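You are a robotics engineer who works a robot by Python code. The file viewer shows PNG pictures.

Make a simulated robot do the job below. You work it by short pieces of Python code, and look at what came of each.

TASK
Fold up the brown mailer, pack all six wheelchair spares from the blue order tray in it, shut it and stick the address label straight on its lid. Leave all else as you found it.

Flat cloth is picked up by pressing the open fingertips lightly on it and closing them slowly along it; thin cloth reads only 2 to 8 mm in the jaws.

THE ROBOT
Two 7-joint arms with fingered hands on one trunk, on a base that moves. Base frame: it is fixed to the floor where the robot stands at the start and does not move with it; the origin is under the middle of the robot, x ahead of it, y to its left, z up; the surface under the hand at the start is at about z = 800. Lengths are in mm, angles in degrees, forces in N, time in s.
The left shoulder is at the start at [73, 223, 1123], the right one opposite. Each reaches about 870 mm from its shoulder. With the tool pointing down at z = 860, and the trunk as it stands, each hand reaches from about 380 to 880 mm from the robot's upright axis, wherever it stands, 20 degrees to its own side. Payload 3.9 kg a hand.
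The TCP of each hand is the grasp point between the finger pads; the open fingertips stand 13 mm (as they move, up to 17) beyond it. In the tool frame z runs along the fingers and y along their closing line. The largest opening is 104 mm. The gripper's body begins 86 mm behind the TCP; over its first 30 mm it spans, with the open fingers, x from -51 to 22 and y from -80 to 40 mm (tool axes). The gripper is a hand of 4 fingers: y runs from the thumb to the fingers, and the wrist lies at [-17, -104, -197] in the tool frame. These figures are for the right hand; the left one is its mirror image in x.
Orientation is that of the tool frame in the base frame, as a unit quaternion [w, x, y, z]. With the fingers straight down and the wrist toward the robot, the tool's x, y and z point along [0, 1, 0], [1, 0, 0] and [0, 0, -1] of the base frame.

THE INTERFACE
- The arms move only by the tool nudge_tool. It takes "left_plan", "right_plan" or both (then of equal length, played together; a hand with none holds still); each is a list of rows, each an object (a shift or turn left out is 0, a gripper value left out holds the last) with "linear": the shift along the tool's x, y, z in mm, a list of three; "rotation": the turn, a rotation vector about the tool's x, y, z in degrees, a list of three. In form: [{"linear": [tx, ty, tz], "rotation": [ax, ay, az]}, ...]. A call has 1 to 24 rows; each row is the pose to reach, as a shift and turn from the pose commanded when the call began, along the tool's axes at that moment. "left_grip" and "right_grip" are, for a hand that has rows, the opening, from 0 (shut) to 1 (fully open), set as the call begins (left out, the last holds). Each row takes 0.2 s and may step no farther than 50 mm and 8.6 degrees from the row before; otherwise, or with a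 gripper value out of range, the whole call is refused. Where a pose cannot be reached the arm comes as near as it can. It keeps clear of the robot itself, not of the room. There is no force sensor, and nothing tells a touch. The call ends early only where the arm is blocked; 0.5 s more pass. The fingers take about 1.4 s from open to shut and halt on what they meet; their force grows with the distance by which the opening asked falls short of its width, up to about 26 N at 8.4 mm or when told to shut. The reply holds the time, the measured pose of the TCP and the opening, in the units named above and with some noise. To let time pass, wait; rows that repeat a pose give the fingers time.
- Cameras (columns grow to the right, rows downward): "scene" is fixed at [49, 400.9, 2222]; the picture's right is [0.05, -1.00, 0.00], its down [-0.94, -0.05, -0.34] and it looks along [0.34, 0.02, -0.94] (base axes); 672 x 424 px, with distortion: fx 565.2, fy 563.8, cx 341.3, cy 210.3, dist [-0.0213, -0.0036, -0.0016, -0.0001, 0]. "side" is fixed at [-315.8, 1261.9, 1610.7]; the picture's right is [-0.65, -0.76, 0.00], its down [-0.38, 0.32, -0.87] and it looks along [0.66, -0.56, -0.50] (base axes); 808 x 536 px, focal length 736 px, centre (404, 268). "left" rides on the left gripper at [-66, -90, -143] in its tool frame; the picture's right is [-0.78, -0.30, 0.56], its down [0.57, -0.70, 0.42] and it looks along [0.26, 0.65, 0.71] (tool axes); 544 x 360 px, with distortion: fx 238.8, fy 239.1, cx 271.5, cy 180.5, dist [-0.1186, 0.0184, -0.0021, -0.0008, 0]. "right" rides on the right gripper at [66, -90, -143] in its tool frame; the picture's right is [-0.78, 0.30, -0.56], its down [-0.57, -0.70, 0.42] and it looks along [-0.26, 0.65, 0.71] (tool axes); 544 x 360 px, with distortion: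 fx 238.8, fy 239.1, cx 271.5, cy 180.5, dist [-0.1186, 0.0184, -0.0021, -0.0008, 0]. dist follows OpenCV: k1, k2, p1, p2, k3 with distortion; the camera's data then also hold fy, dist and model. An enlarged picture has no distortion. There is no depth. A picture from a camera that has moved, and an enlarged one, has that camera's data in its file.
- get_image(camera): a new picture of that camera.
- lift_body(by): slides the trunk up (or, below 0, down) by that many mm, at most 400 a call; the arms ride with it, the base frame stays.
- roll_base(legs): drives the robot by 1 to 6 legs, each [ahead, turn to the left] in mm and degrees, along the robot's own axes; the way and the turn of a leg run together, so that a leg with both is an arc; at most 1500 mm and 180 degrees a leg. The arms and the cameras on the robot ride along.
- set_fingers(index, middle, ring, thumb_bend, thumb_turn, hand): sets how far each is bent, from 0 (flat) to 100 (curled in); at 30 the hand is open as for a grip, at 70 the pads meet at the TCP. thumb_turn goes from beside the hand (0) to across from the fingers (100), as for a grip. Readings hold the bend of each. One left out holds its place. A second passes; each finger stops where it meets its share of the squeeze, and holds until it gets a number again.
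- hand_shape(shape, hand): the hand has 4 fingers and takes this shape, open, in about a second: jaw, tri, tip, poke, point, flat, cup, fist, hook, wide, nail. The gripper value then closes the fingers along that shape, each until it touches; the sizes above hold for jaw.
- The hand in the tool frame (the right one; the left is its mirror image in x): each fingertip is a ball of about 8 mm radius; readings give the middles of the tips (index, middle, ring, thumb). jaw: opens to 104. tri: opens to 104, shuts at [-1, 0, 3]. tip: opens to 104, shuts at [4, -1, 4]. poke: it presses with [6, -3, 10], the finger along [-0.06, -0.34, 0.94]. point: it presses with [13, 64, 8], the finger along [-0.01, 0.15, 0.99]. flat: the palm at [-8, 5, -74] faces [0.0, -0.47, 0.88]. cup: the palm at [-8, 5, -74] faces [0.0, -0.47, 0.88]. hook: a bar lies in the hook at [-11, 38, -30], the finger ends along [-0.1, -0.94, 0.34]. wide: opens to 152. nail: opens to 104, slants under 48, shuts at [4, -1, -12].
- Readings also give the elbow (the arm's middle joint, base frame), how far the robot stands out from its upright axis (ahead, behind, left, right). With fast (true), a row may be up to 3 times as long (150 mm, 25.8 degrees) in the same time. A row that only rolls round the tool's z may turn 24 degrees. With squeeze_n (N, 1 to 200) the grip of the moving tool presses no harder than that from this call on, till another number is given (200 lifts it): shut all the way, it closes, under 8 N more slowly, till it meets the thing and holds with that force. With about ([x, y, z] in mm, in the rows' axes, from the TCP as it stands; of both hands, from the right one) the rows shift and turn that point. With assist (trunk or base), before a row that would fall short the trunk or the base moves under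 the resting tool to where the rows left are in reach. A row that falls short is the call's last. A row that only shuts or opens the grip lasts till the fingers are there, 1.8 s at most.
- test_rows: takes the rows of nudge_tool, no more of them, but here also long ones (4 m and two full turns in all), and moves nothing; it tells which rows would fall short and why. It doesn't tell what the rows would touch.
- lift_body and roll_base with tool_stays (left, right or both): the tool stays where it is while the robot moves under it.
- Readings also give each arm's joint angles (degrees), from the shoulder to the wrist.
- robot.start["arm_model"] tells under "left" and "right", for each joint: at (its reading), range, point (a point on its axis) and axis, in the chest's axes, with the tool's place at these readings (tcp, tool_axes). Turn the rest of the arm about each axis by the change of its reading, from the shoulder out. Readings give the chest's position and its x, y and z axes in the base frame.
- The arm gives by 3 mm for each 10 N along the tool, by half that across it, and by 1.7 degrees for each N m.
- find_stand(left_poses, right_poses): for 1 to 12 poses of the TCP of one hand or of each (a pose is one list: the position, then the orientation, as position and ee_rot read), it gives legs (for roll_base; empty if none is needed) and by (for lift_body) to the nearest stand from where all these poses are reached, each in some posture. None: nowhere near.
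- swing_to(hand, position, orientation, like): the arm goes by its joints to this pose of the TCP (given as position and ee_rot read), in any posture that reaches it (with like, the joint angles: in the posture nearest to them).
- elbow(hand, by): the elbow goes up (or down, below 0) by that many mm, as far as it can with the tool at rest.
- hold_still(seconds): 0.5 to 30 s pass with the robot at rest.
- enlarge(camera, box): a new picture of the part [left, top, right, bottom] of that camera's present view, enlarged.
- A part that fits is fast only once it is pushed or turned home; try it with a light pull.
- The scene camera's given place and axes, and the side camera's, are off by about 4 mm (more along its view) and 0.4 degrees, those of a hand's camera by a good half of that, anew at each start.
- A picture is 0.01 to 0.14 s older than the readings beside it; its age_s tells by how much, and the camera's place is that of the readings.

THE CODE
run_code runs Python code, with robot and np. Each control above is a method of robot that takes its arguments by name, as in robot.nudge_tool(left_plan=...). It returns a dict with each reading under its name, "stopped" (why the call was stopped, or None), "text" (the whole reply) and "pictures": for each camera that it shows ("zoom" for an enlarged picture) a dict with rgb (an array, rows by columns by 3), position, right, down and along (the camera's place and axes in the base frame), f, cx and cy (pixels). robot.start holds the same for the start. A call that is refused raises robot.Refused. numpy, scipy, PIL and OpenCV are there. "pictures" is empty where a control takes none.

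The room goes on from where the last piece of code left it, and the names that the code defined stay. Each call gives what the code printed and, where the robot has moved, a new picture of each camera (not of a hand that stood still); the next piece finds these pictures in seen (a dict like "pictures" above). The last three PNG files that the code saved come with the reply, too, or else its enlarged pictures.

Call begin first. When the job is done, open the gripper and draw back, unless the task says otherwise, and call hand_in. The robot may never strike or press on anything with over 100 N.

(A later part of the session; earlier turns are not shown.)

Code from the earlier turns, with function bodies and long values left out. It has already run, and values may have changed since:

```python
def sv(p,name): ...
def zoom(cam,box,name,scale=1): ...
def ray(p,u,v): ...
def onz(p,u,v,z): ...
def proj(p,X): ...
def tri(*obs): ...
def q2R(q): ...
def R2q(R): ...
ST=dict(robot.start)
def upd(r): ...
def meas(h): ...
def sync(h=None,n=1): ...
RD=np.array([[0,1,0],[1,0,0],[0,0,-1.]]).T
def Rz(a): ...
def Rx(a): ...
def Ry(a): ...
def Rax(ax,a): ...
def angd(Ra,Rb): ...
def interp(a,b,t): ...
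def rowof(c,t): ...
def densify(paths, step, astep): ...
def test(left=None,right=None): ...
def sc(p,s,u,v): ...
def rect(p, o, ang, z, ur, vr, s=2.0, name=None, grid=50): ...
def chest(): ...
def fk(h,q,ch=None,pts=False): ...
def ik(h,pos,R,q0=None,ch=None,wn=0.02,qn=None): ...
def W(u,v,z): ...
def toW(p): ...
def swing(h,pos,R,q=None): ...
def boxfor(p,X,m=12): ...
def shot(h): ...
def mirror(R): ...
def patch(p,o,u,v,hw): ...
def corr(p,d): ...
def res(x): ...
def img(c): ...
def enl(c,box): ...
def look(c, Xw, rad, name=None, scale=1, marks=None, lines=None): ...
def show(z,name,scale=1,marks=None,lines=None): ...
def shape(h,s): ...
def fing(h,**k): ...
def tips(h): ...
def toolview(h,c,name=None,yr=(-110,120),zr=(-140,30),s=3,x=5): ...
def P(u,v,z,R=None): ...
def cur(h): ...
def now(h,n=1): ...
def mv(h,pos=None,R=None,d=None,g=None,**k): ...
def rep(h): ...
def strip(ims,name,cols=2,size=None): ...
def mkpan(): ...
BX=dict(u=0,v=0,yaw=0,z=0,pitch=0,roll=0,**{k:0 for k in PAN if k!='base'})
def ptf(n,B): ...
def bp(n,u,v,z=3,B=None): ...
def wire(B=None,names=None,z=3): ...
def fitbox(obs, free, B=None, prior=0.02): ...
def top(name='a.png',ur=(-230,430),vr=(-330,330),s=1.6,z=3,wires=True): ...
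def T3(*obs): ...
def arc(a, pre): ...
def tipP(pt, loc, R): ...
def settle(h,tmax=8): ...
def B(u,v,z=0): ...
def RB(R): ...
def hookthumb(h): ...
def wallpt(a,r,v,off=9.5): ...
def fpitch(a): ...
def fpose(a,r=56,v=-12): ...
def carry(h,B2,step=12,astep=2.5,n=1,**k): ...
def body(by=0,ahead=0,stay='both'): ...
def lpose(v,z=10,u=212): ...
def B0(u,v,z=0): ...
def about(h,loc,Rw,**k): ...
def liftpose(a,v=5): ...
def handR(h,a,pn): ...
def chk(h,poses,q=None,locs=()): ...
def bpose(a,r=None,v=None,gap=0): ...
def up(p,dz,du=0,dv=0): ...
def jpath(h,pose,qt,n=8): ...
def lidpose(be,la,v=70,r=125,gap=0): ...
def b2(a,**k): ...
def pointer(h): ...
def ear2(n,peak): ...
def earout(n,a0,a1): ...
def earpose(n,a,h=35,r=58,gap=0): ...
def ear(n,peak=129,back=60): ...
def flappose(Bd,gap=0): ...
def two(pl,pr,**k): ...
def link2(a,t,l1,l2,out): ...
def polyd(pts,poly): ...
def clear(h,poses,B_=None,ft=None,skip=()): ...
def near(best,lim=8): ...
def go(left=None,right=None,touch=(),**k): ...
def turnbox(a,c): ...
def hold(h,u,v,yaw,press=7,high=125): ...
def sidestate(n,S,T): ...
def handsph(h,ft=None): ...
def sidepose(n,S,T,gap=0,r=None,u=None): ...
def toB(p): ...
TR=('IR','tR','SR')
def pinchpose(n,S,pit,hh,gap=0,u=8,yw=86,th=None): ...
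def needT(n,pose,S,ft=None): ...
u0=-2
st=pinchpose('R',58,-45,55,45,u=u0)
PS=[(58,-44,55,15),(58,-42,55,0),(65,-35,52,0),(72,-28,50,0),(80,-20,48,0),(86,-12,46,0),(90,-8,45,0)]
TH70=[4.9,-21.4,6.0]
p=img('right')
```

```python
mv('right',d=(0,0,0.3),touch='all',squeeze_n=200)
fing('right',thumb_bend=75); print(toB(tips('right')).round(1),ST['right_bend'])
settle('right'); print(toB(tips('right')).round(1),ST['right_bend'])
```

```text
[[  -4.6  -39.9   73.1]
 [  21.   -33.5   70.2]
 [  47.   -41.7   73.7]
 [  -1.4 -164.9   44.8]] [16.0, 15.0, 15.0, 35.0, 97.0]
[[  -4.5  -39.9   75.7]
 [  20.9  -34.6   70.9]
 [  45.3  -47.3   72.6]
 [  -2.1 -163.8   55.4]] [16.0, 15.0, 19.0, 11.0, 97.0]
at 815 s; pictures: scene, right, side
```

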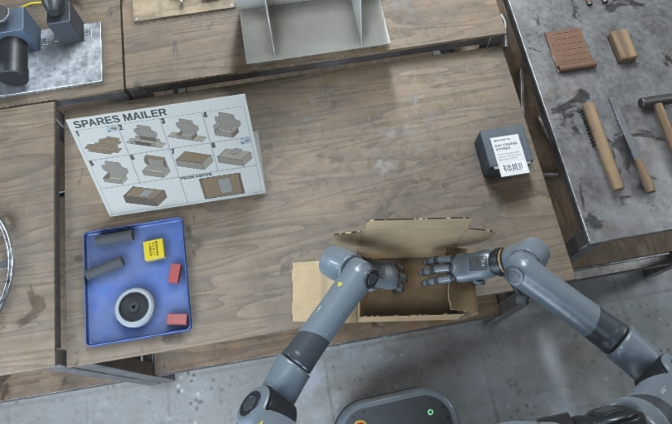

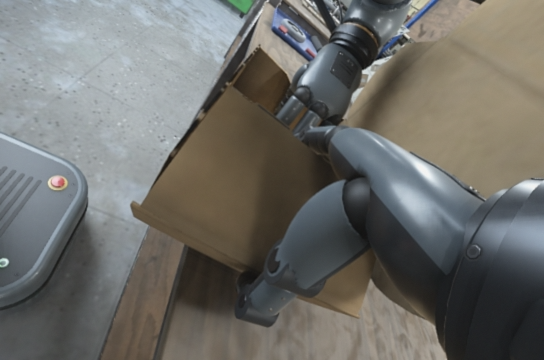

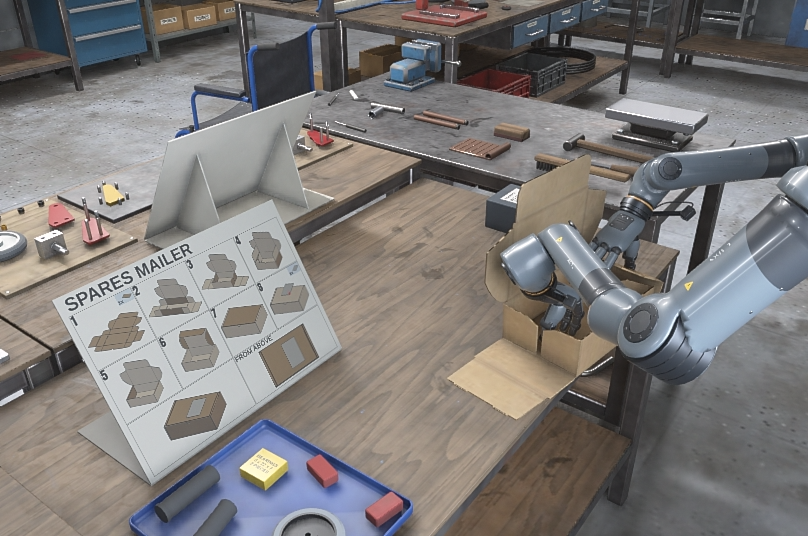

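```python
fing('right',index=0,middle=0,ring=0); fing('right',thumb_bend=35); settle('right'); print(ST['right_fingertips'])
go(right=[pinchpose('R',*a,u=u0,th=TH70) for a in [(80,-20,52,0),(65,-35,55,5),(58,-42,58,20)]],touch=TR,step=20,quiet=True)
mv('right',d=(-12,-80,15),touch=TR)
BX.update(SR=58,tR=40,IR=40)
shape('right','jaw'); mv('right',g=0.85); settle('right'); print(ST['right_fingertips'])
z1=look('scene',B(0,-100,70),170,'a.png',1.3,lines=wire(names=['SR','IR','tR']))
z2=look('side',B(0,-100,70),170,'b.png',1,lines=wire(names=['SR','IR','tR']))
p=img('right'); show(p,'c.png',2,lines=wire(names=['SR','IR','tR']))
```

```text
[[17.3, 95.9, -25.7], [-12.1, 106.5, -20.2], [-39.2, 102.0, -30.0], [0.6, -58.7, 0.6]]
[[12.0, 51.8, 3.9], [-11.2, 51.6, 3.9], [-33.6, 52.9, -0.9], [1.1, -52.6, 2.9]]
at 830 s; pictures: scene, right, side, a.png, b.png, c.png
```

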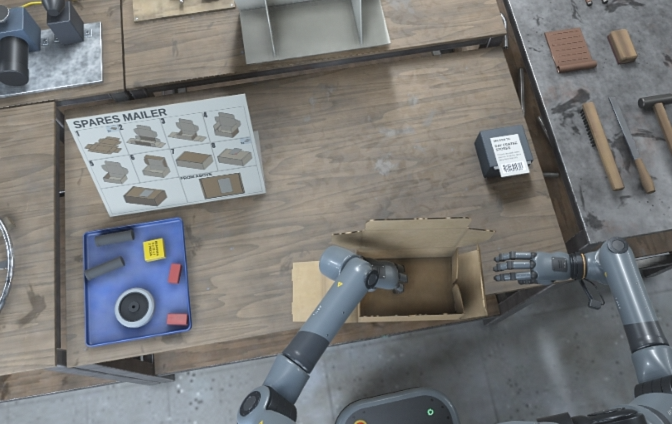

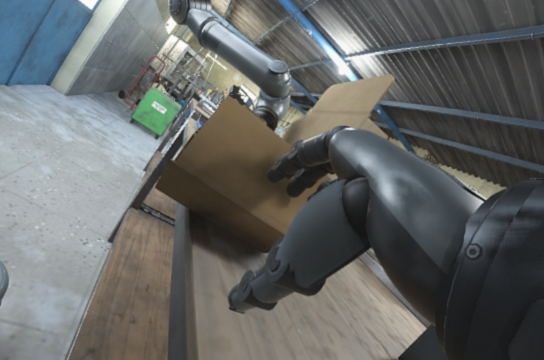

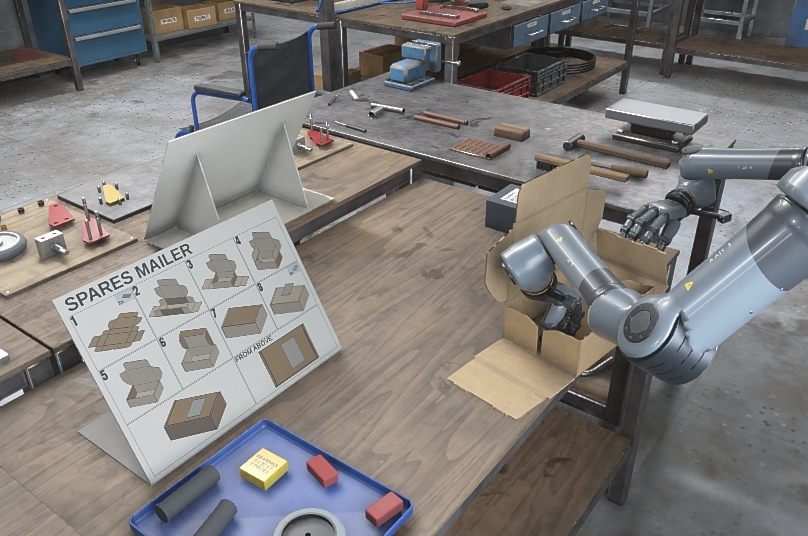

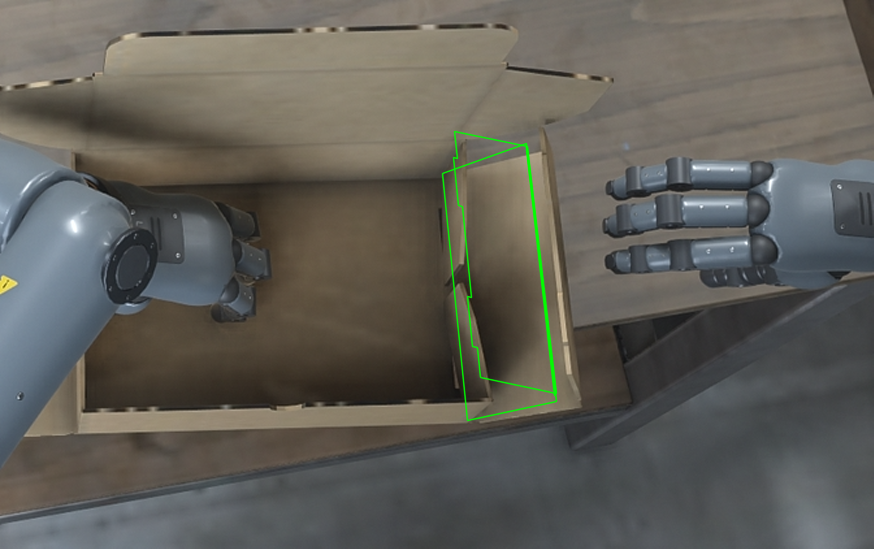

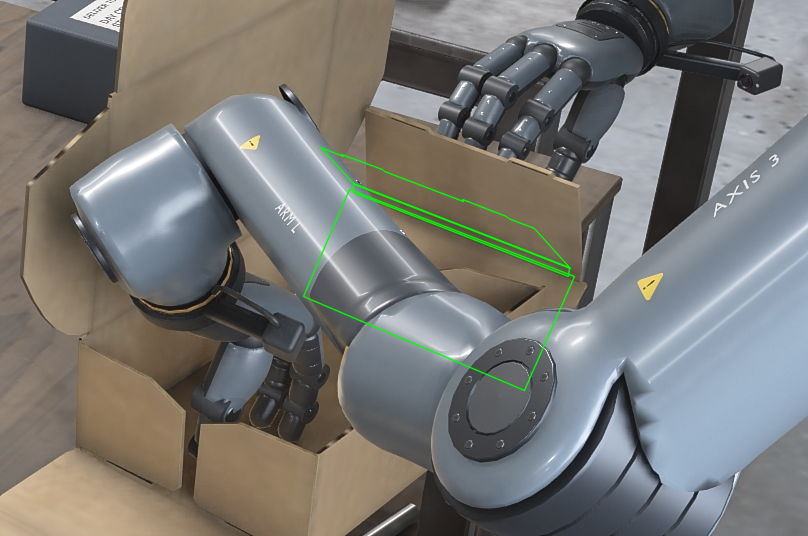

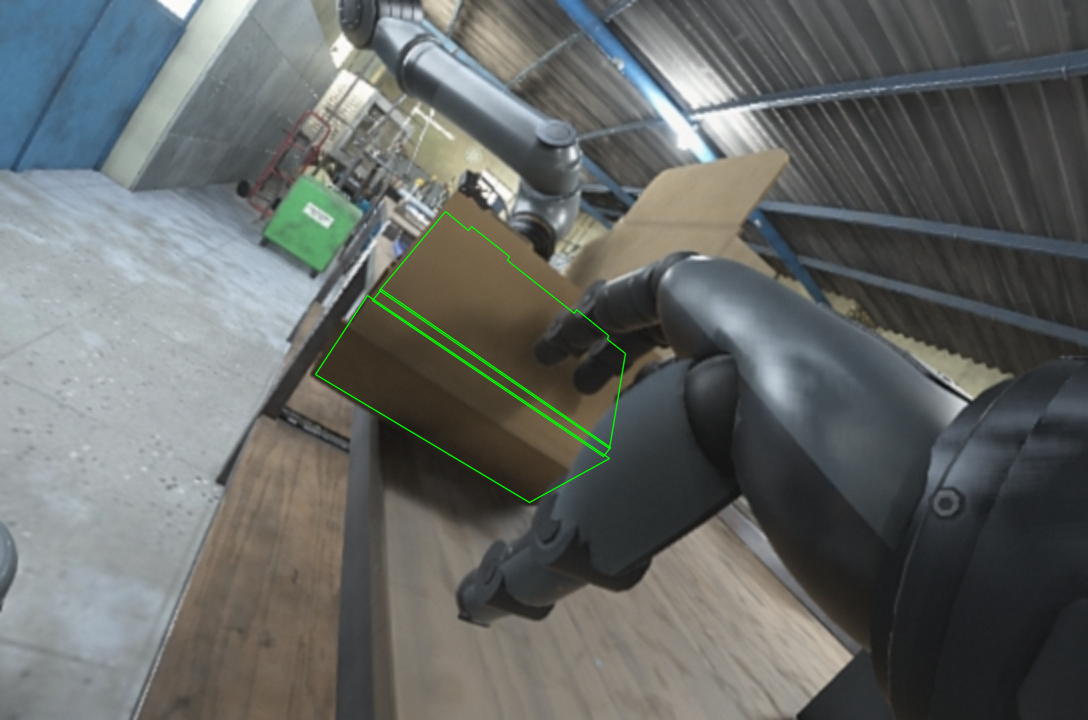

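```python
b=fitbox([(z2,1,365,108,'IR',75.5,-288,3),(z2,1,578,186,'IR',-75.5,-288,3),(p,2,457,193,'IR',-75.5,-288,0),(p,2,352,315,'SR',-82,-205,0),(z1,1.3,580,403,'SR',-82,-205,0)],['SR','tR','IR'])
def jawpose(n,S,T,pit,rS,w,u=-2,yw=86,gap=0):
    # thumb tip on the outer wall at rS; tips 2*w apart
    s=1 if n=='L' else -1; b=sidestate(n,S,T)
    pt=bp('S'+n,u,s*(126.5+rS),-8-gap,b)
    return tipP(pt,[0,-w,3],RB(Rz(-s*yw)@Ry(pit)@RD))
def ftj(h,w):
    m=np.array([1 if h=='right' else -1,1,1.]); return np.array([[12,w,4],[-11,w,4],[-34,w,-1],[0,-w,3]])*m
for S,pit,rS,w in [(45,-60,60,52),(55,-55,60,52),(65,-50,60,52),(75,-42,60,52),(85,-35,60,52),(90,-30,60,52),(90,-30,60,45),(90,-25,55,45),(90,-20,55,40),(90,-15,50,40),(90,-10,45,35),(90,-5,40,30),(90,0,30,20)]:
    ps=jawpose('R',S,90,pit,rS,w); ft=ftj('right',w); T=needT('R',ps,S,ft)
    bb=sidestate('R',S,T[0]+2 if T else 90); R_,t_=ptf('IR',bb); loc=(toW(ps[0]+ps[1]@ft[1])-t_)@R_
    c=clear('right',[ps],B_=bb,ft=ft)
    print(S,pit,rS,w,toB(toW(ps[0])).round(),T,'r',(-loc[1]-212).round(),{k:v[:2] for k,v in c.items() if v[0]<15})
```

```text
{'SR': 46.8, 'tR': -17.5, 'IR': 78.9} res [-0.1  0.4 -0.2 -0.4  0.5 -0.  -1.3  1.9 -3.2 -0. ]
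45 -60 60 52 [  -0. -152.   84.] (88, 'ringtip') r 86.0 {'SR': (-0.2, 'thumb'), 'tR': (0.9, 'thumb'), 'IR': (0.1, 'ringtip')}
55 -55 60 52 [  -0. -141.   90.] (84, 'middletip') r 84.0 {'SR': (0.0, 'thumbtip'), 'tR': (2.1, 'thumb'), 'IR': (0.0, 'middletip')}
65 -50 60 52 [   0. -129.   94.] (80, 'middletip') r 82.0 {'SR': (-0.0, 'thumbtip'), 'tR': (3.2, 'thumb'), 'IR': (0.6, 'middletip')}
75 -42 60 52 [   1. -115.   94.] (78, 'middletip') r 81.0 {'SR': (-0.0, 'thumbtip'), 'tR': (3.7, 'thumb'), 'IR': (0.6, 'middletip')}
85 -35 60 52 [   1. -100.   93.] (76, 'middletip') r 80.0 {'eFR': (12.2, 'thumbtip'), 'SR': (-0.0, 'thumbtip'), 'tR': (4.4, 'thumb'), 'IR': (2.1, 'middletip')}
90 -30 60 52 [  1. -93.  90.] (76, 'middletip') r 80.0 {'eFR': (7.1, 'thumbtip'), 'eBR': (11.1, 'thumbtip'), 'SR': (-0.0, 'thumbtip'), 'tR': (4.4, 'thumb'), 'IR': (2.0, 'middletip')}
90 -30 60 45 [  1. -99.  87.] (80, 'indextip') r 66.0 {'eFR': (7.1, 'thumbtip'), 'eBR': (11.1, 'thumbtip'), 'SR': (-0.0, 'thumbtip'), 'tR': (6.2, 'thumb'), 'IR': (1.6, 'indextip')}
90 -25 55 45 [  1. -97.  78.] (90, 'indextip') r 66.0 {'eFR': (7.0, 'thumbtip'), 'eBR': (11.1, 'thumbtip'), 'SR': (-0.0, 'thumbtip'), 'tR': (7.5, 'thumb'), 'IR': (1.6, 'middletip')}
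90 -20 55 40 [   1. -100.   73.] (100, 'middletip') r 59.0 {'eFR': (7.0, 'thumbtip'), 'eBR': (11.1, 'thumbtip'), 'SR': (-0.0, 'thumbtip'), 'tR': (7.4, 'thumb'), 'IR': (1.4, 'middletip')}
90 -15 50 40 [  1. -98.  65.] (110, 'middletip') r 62.0 {'eFR': (7.0, 'thumbtip'), 'eBR': (11.0, 'thumbtip'), 'SR': (-0.0, 'thumbtip'), 'tR': (7.3, 'thumb'), 'IR': (1.7, 'middletip')}
90 -10 45 35 [   0. -102.   56.] (124, 'middletip') r 57.0 {'eFR': (7.0, 'thumbtip'), 'eBR': (11.0, 'thumbtip'), 'SR': (-0.0, 'thumbtip'), 'tR': (8.3, 'thumb'), 'IR': (0.7, 'middletip')}
90 -5 40 30 [   0. -106.   47.] (140, 'middletip') r 55.0 {'eFR': (7.0, 'thumbtip'), 'eBR': (11.0, 'thumbtip'), 'SR': (-0.0, 'thumbtip'), 'tR': (9.7, 'thumb'), 'IR': (1.7, 'middletip')}
90 0 30 20 [  -1. -116.   34.] (164, 'ringtip') r 54.0 {'eFR': (7.0, 'thumbtip'), 'eBR': (10.8, 'middletip'), 'SR': (-0.0, 'thumbtip'), 'tR': (12.4, 'thumb'), 'IR': (-0.0, 'ringtip')}
at 830 s; pictures: none, as the robot has not moved
```

```python
BX.update(SR=47,tR=30,IR=31)
mv('right',g=0.62); settle('right'); print(ST['right_fingertips'])
w=40
st=jawpose('R',47,60,-55,62,w)
JS=[(47,-55,62),(55,-53,60),(65,-47,60),(75,-38,58),(85,-28,56),(90,-20,55)]
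path=[up(st,5,-7,-45)]+[jawpose('R',S,90,pit,rS,w) for S,pit,rS in JS]
print(test(right=path)['text'][:300])
go(right=path[:1],quiet=True)
go(right=path[1:],touch=TR,step=10,astep=4,quiet=True); rep('right'); rep('left'); print(toB(tips('right')).round(1))
BX.update(SR=90,tR=50,IR=50)
z1=look('scene',B(0,-100,70),170,'a.png',1.3,lines=wire(names=['SR','IR','tR']))
p=img('left'); show(p,'b.png',2)
p=img('right'); show(p,'c.png',2,lines=wire(names=['SR','IR','tR']))
```

```text
[[9.0, 39.0, 4.0], [-10.7, 40.3, 4.2], [-33.4, 40.0, -0.5], [-0.5, -40.6, 3.1]]
every row is in reach
right fingertips at the last pose, as now bent (base frame): [[364.0, 191.0, 883.0], [385.0, 193.0, 883.0], [407.0, 191.0, 887.0], [375.0, 117.0, 857.0]]
Traceback (most recent call last):
  File "code114", line 8, in <module>
    go(right=path[:1],quiet=True)
    ~~^^^^^^^^^^^^^^^^^^^^^^^^^^^
  File "code90", line 54, in go
    if bad: raise RuntimeError('%s would touch %s of %d'%(h,bad,len(d)))
            ^^^^^^^^^^^^^^^^^^^^^^^^^^^^^^^^^^^^^^^^^^^^^^^^^^^^^^^^^^^^
RuntimeError: right would touch {'IR': (-2.6, 'indextip', 6)} of 7
at 833 s; pictures: scene, right, side
```

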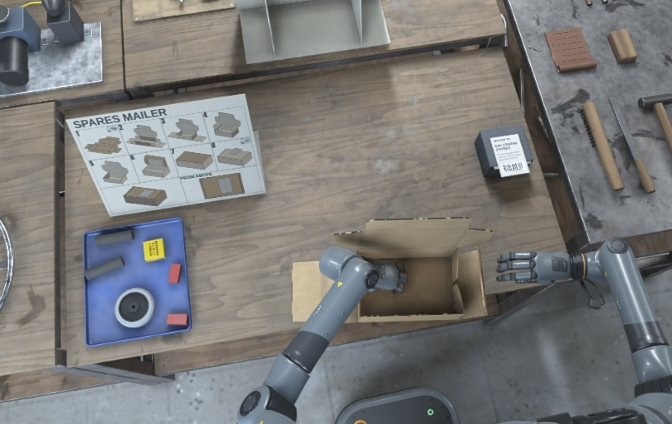

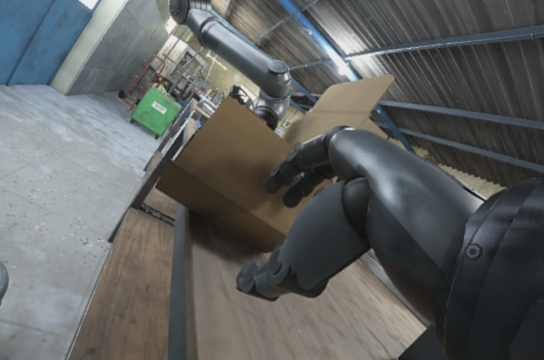

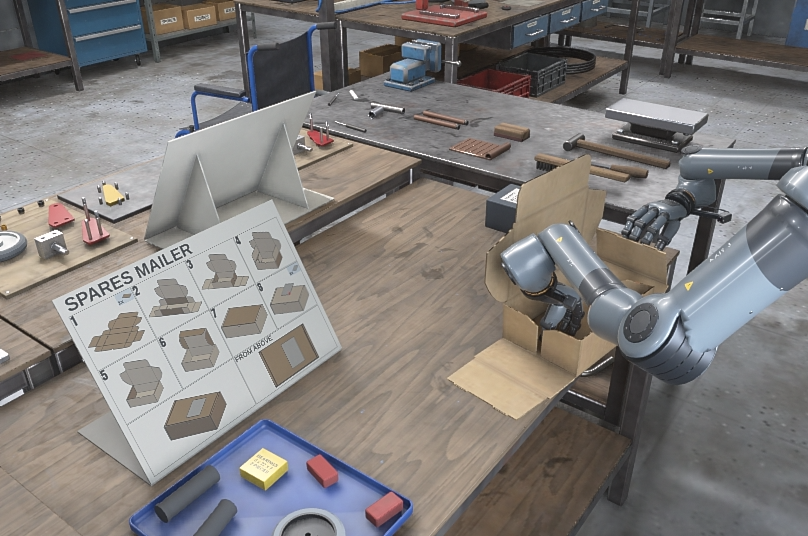

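```python
go(right=path,touch=TR,step=10,astep=4,quiet=True); rep('right'); rep('left'); print(toB(tips('right')).round(1))
BX.update(SR=90,tR=50,IR=50)
z1=look('scene',B(0,-100,70),170,'a.png',1.3,lines=wire(names=['SR','IR','tR']))
p=img('left'); show(p,'b.png',2)
p=img('right'); show(p,'c.png',2,lines=wire(names=['SR','IR','tR']))
```

```text
right W [-155.9 -139.8   73.4] err [ 1.1 -1.4  0.4] rot [-0.5 -0.2  0.1] w 63.4 b [48.0, 46.0, 49.0, 45.0, 100.0] q [  3.  51. -28. 108.  96. -49. -66.]
left W [-131.7   19.3   15.1] err [ 3.6 -2.4  8.7] rot [ 0.4 -0.6 -0.6] w 54.2 b [50.0, 49.0, 49.0, 49.0, 100.0] q [ 27.  24. -47.  86.  68. -65. -60.]
[[  -5.3  -63.4   81.3]
 [  16.5  -62.8   82.3]
 [  36.6  -69.9   85.7]
 [  -1.2 -138.2   57.1]]
at 838 s; pictures: scene, right, side, a.png, b.png, c.png
```

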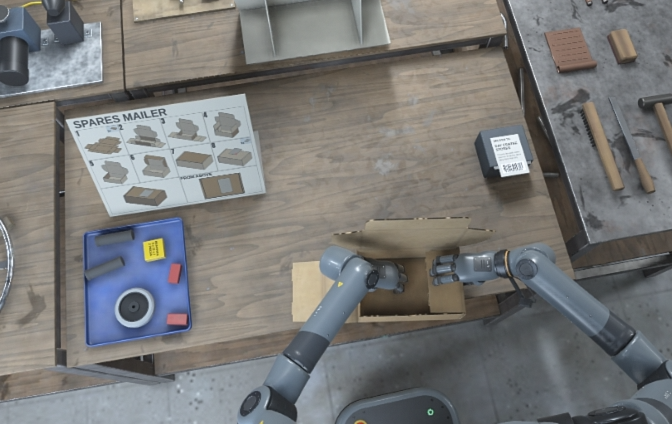

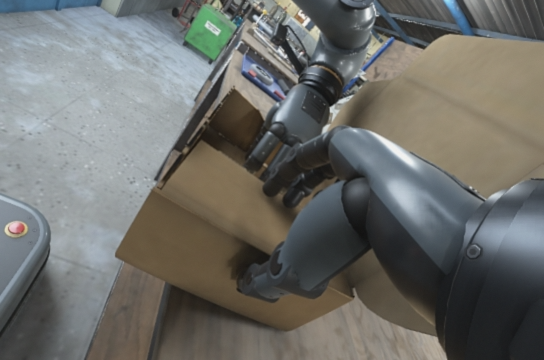

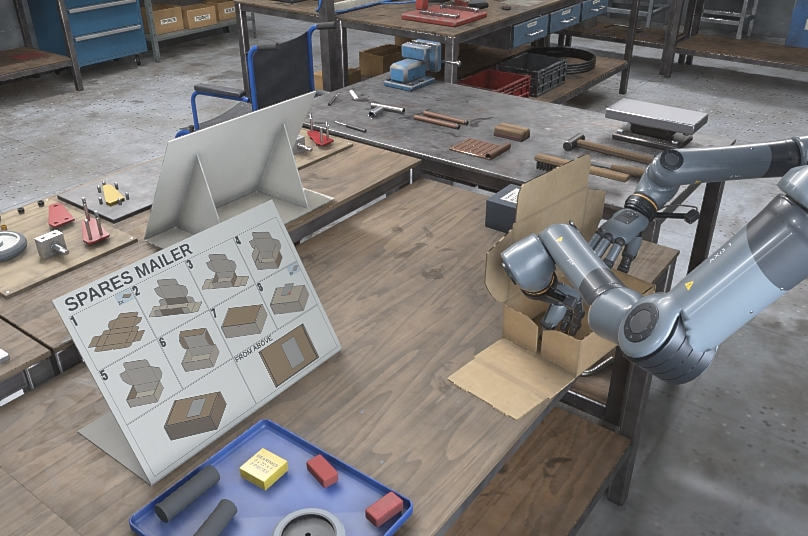

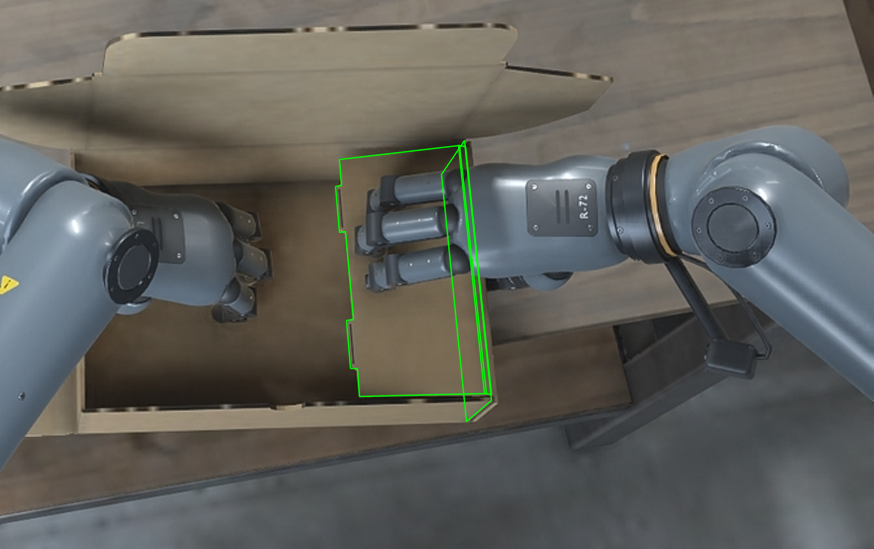

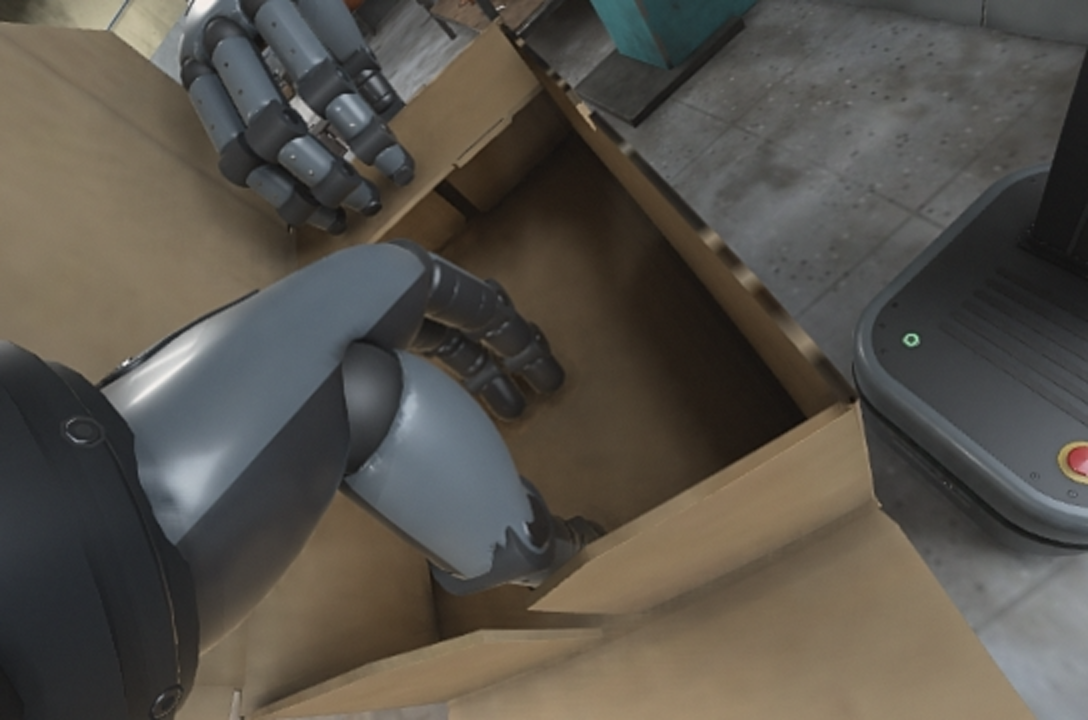

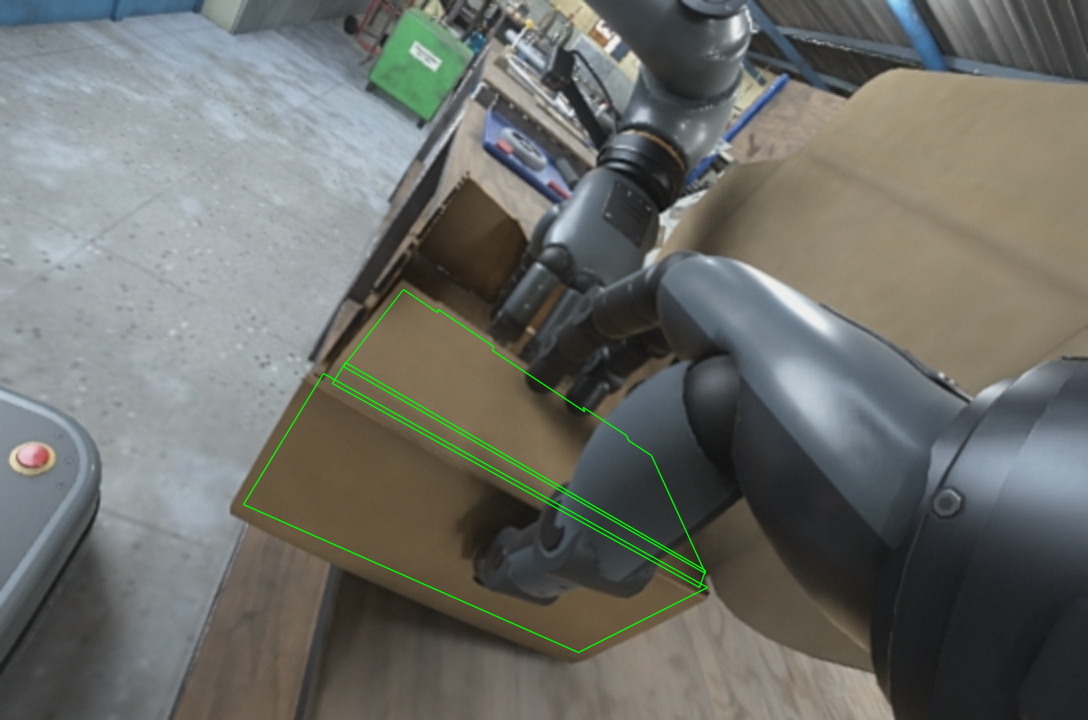

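```python
def roll(n,steps,u=-2):
    h='left' if n=='L' else 'right'
    for pit,rS,w in steps:
        a={h:[jawpose(n,90,90,pit,rS,w,u=u,gap=-1)],('lg' if n=='L' else 'rg'):max(0,(w-8.5)/51.5)}
        go(**a,touch='all',step=4,astep=3,quiet=True); t=toB(tips(h)); print((pit,rS,w),t[:,1:].round().tolist(),ST[h+'_grip_width'],(toW(meas(h)[0])-cur(h)[0]).round(1))
roll('R',[(-16,51,39),(-12,47,36),(-9,43,33),(-6,39,29),(-3,35,25),(-1,31,21)])
BX.update(SR=90,tR=80,IR=80)
z1=look('scene',B(0,-100,70),170,'a.png',1.3,lines=wire(names=['SR','IR','tR']))
p=img('left'); show(p,'b.png',2)
p=img('right'); show(p,'c.png',2,lines=wire(names=['SR','IR','tR']))
```

```text
(-16, 51, 39) [[-63.0, 74.0], [-62.0, 75.0], [-69.0, 79.0], [-139.0, 55.0]] 61.7 [-0.4 -2.4  2.8]
(-12, 47, 36) [[-75.0, 63.0], [-73.0, 65.0], [-77.0, 67.0], [-135.0, 51.0]] 47.9 [ 1.1 -3.2  2.1]
(-9, 43, 33) [[-73.0, 56.0], [-71.0, 56.0], [-77.0, 60.0], [-137.0, 46.0]] 49.3 [ 0.9 -1.   2.5]
(-6, 39, 29) [[-79.0, 48.0], [-79.0, 48.0], [-82.0, 51.0], [-136.0, 41.0]] 41.9 [ 0.3 -0.6  1.8]
(-3, 35, 25) [[-93.0, 40.0], [-92.0, 40.0], [-92.0, 44.0], [-135.0, 40.0]] 31.6 [-0.2 -3.   1.2]
(-1, 31, 21) [[-100.0, 36.0], [-98.0, 38.0], [-100.0, 42.0], [-135.0, 38.0]] 25.9 [ 0.3 -2.2  3.7]
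at 844 s; pictures: scene, right, side, a.png, b.png, c.png
```

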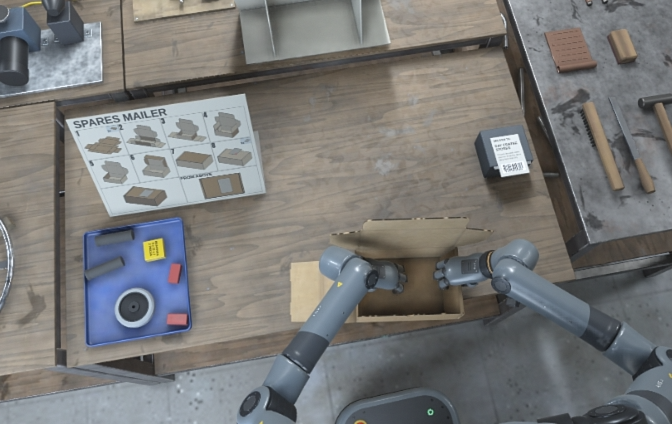

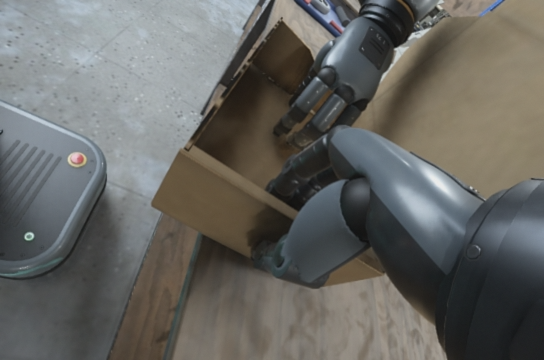

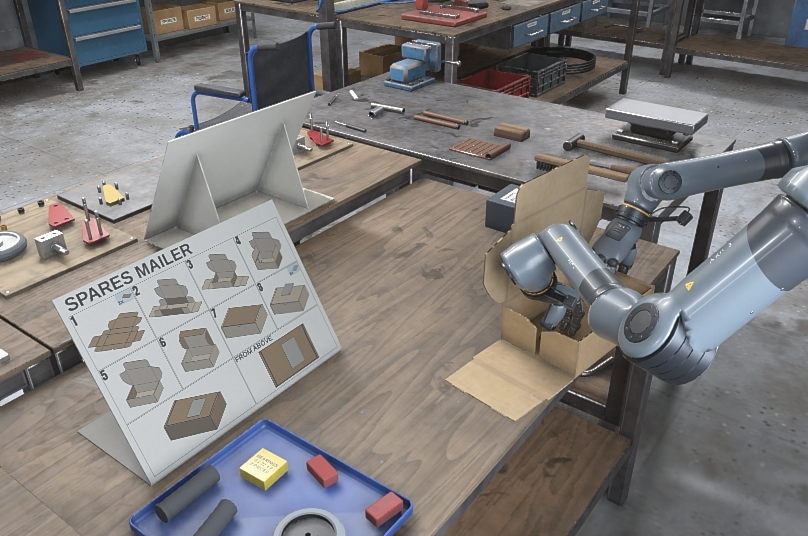

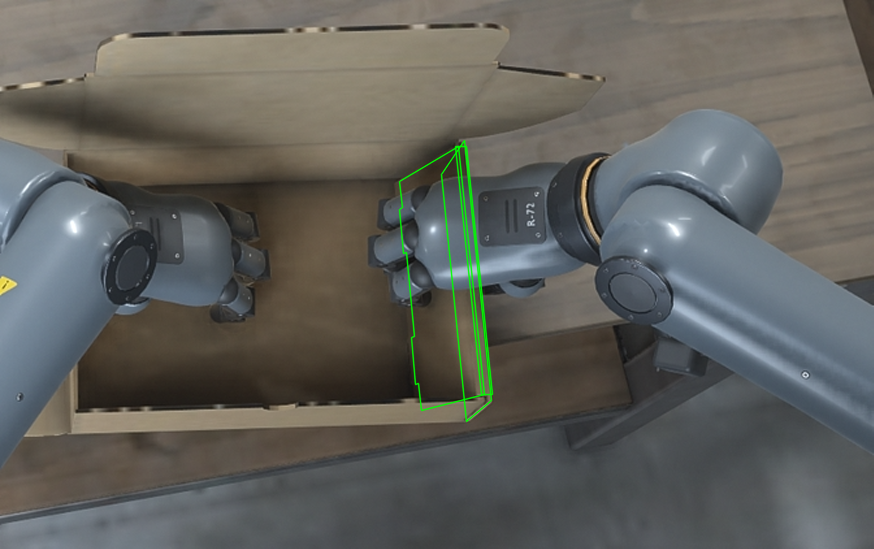

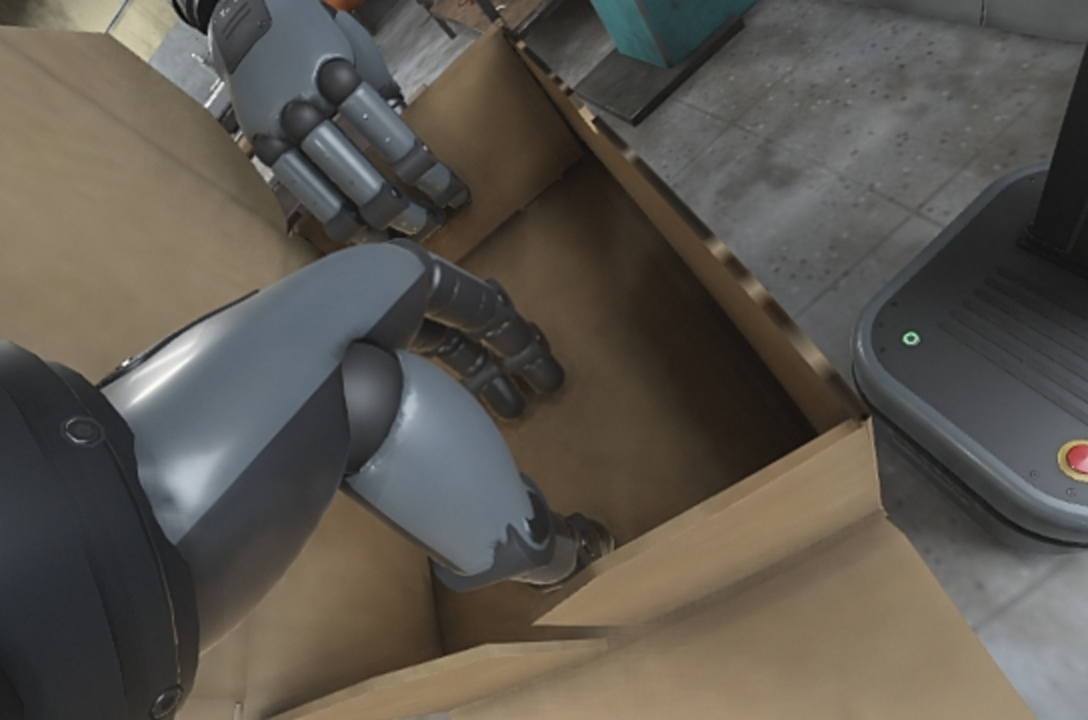

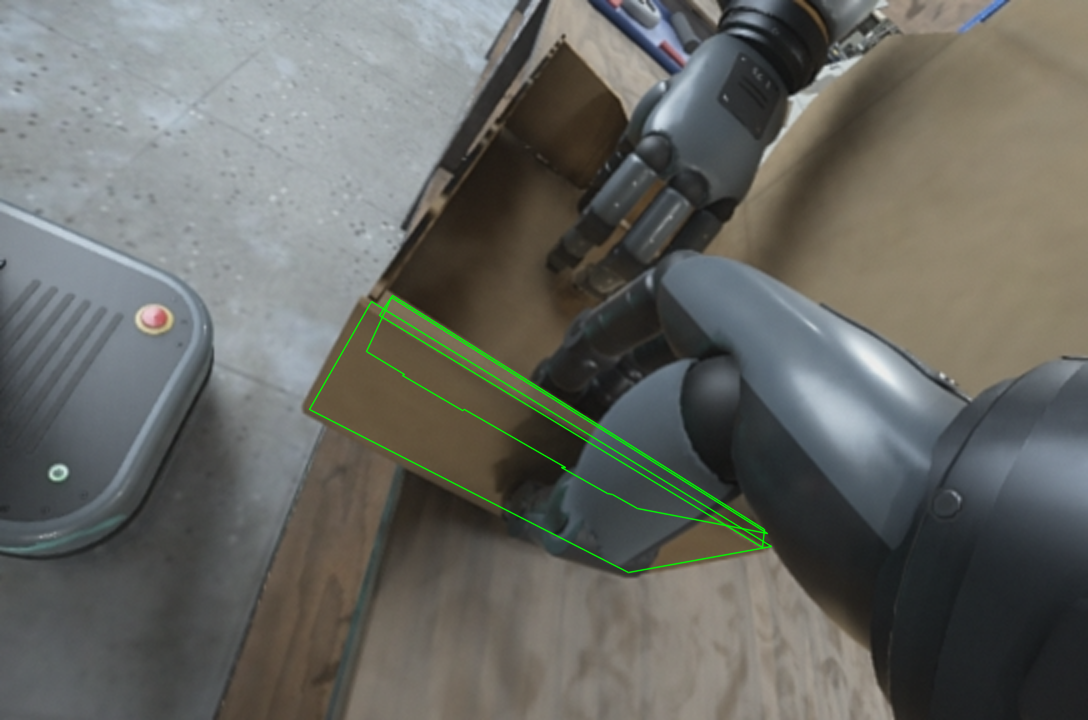

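```python
BX['v']+=4; BX['u']+=0.6
go(right=[jawpose('R',90,90,0,26,17,gap=1)],rg=0.14,touch='all',step=4,quiet=True); print(toB(tips('right')).round(1),ST['right_grip_width'])
go(right=[jawpose('R',90,90,0,24,14,gap=1)],rg=0.0,touch='all',step=4,quiet=True); settle('right'); print(toB(tips('right')).round(1),ST['right_grip_width']); rep('right')
BX.update(tR=90,IR=90)
z1=look('scene',B(0,-110,30),110,'a.png',1.3)
z2=look('left',B(-30,-120,20),70,'b.png',2)
p=img('right'); show(p,'c.png',2,lines=wire(names=['SR','IR','tR']))
```

```text
[[  -6.8 -102.6   34.4]
 [  11.3 -101.2   35.9]
 [  31.9 -102.3   38.3]
 [   0.5 -137.2   36.1]] 22.5
[[  -6.6 -104.    36. ]
 [  11.5 -102.6   37.4]
 [  32.1 -103.6   39.8]
 [   0.8 -138.6   37.6]] 22.6
right W [-160.2 -155.    39.3] err [ 1.5  2.4 10.8] rot [ 0.4 -0.4  0. ] w 22.6 b [65.0, 63.0, 62.0, 60.0, 100.0] q [ 10.  52. -40. 108.  71. -51. -44.]
at 846 s; pictures: scene, right, side, a.png, b.png, c.png
```

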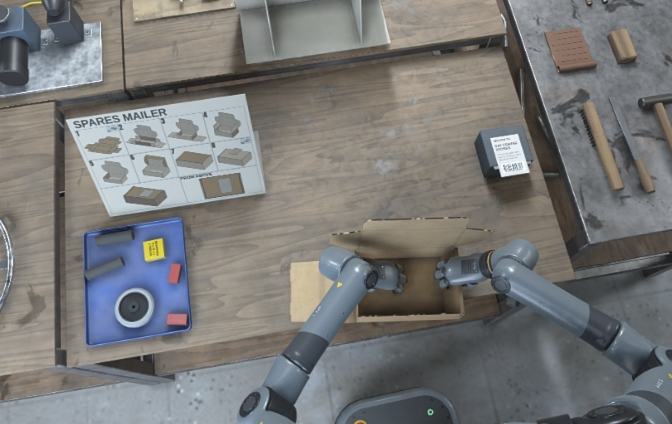

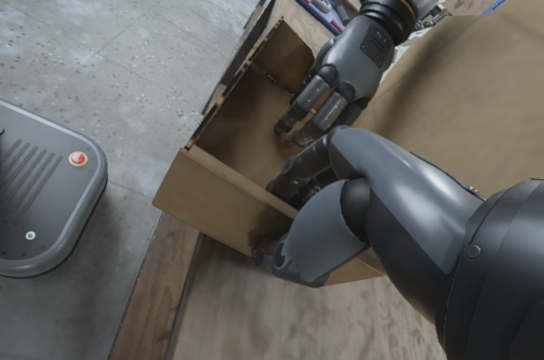

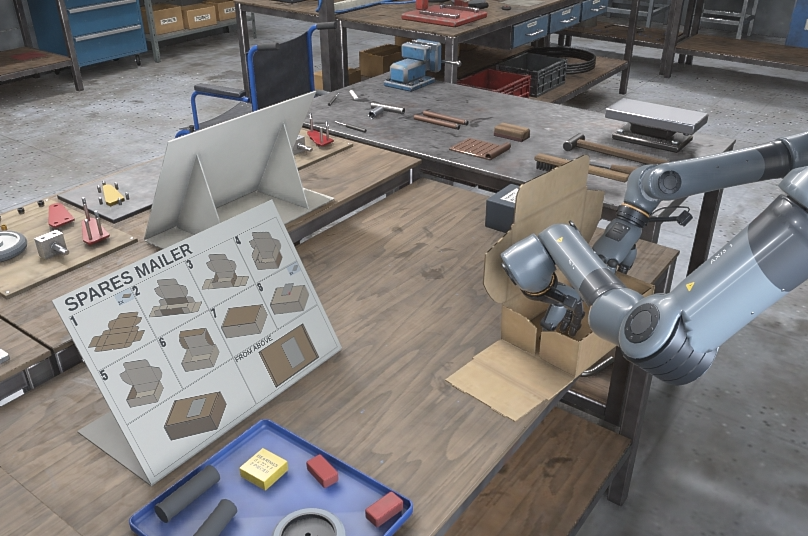

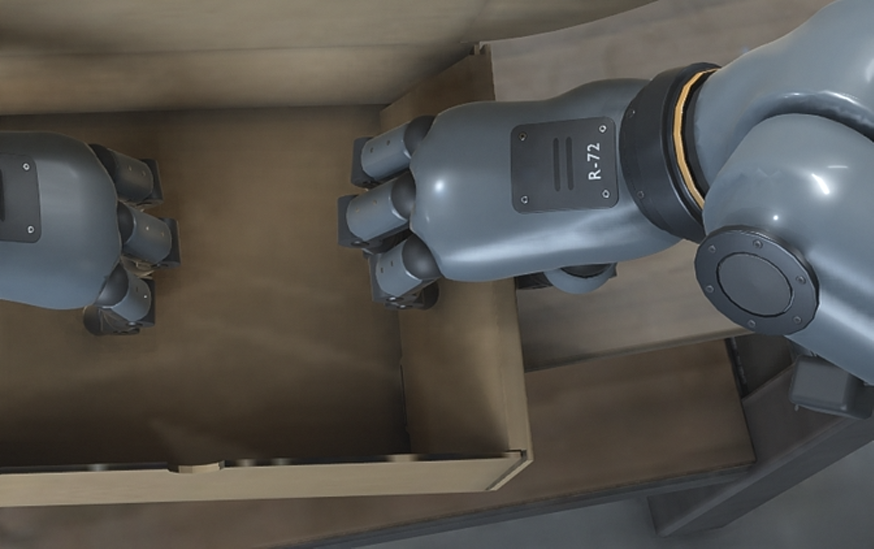

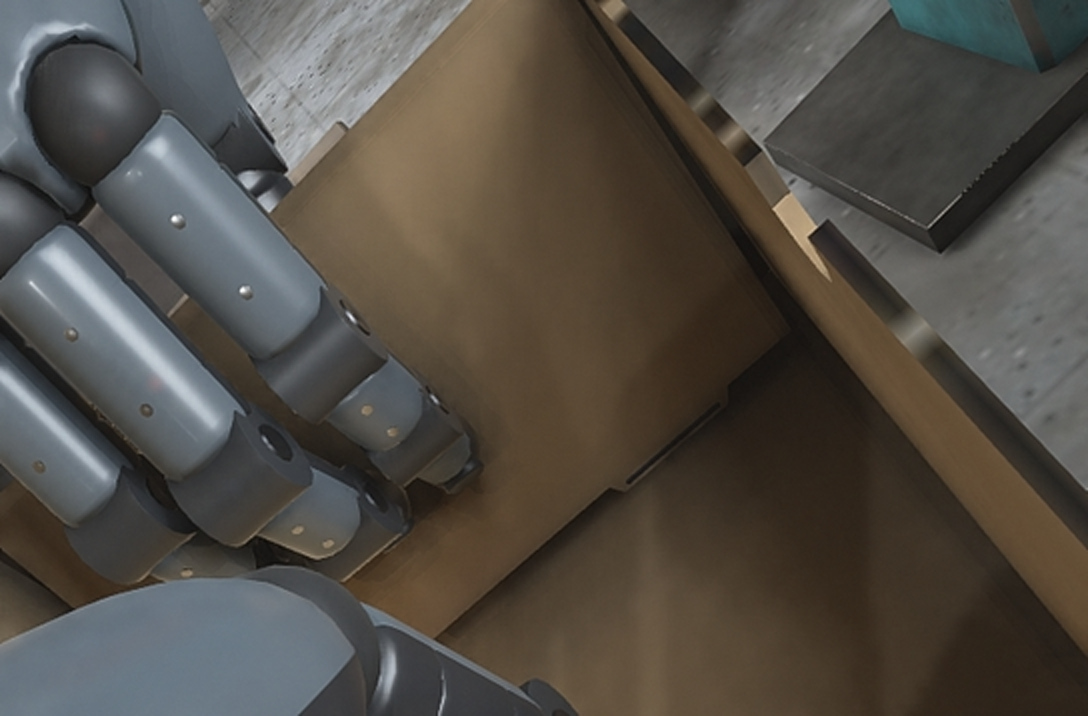

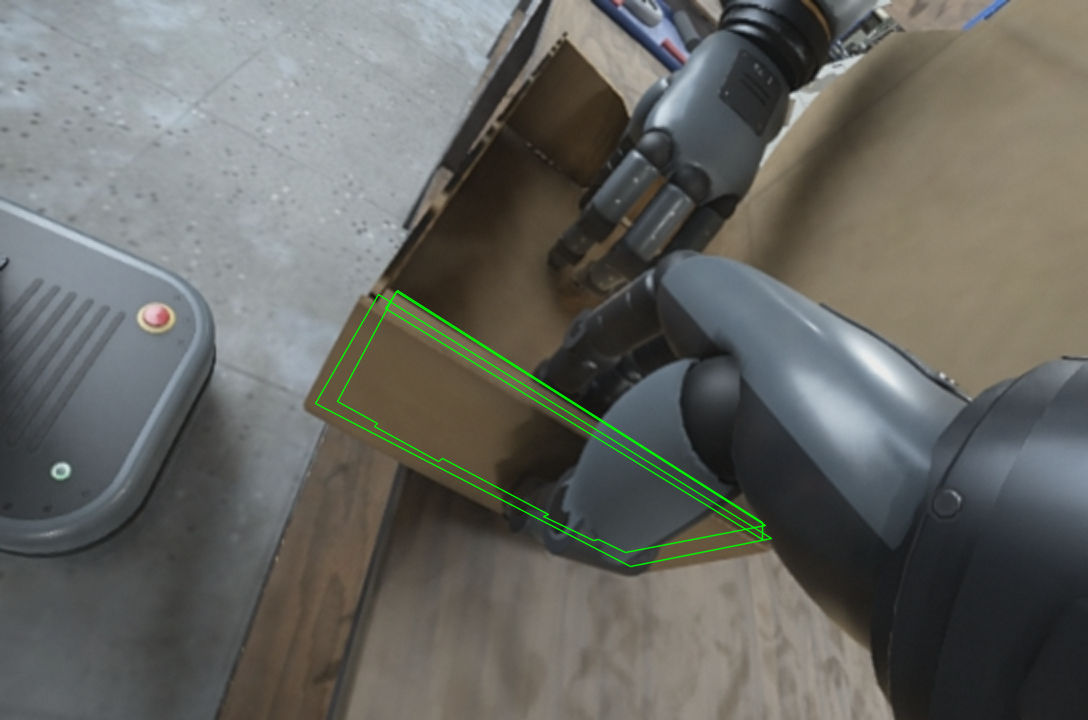

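```python
for dz in (6,5,3):
    mv('right',d=(0.3,0.7,dz),touch='all',step=3); settle('right',1); print(toB(tips('right'))[:,1:].round(1).tolist(),ST['right_grip_width']); rep('right')
z1=look('scene',B(0,-110,30),110,'a.png',1.3)
z2=look('left',B(-30,-120,20),70,'b.png',2)
```

```text
[[-104.4, 35.7], [-103.4, 36.6], [-104.1, 39.3], [-138.0, 37.8]] 21.6
right W [-159.  -155.6   39. ] err [2.4 1.1 4.5] rot [ 0.3 -0.1 -0.1] w 21.6 b [65.0, 63.0, 62.0, 61.0, 100.0] q [ 10.  52. -40. 109.  71. -52. -44.]
[[-107.3, 38.0], [-104.1, 38.1], [-104.8, 40.8], [-138.7, 39.5]] 20.7
right W [-162.2 -155.8   40.6] err [-1.2  0.1  1.1] rot [0.1 0.1 0. ] w 20.7 b [65.0, 63.0, 62.0, 61.0, 100.0] q [ 10.  52. -40. 109.  71. -52. -43.]
[[-107.0, 40.0], [-105.2, 41.3], [-106.4, 42.4], [-137.1, 41.0]] 19.9
right W [-159.5 -155.9   43.1] err [ 1.3 -0.6  0.6] rot [-0.1  0.2 -0.1] w 19.9 b [66.0, 64.0, 63.0, 62.0, 100.0] q [ 10.  52. -40. 109.  71. -52. -43.]
at 852 s; pictures: scene, right, side, a.png, b.png
```

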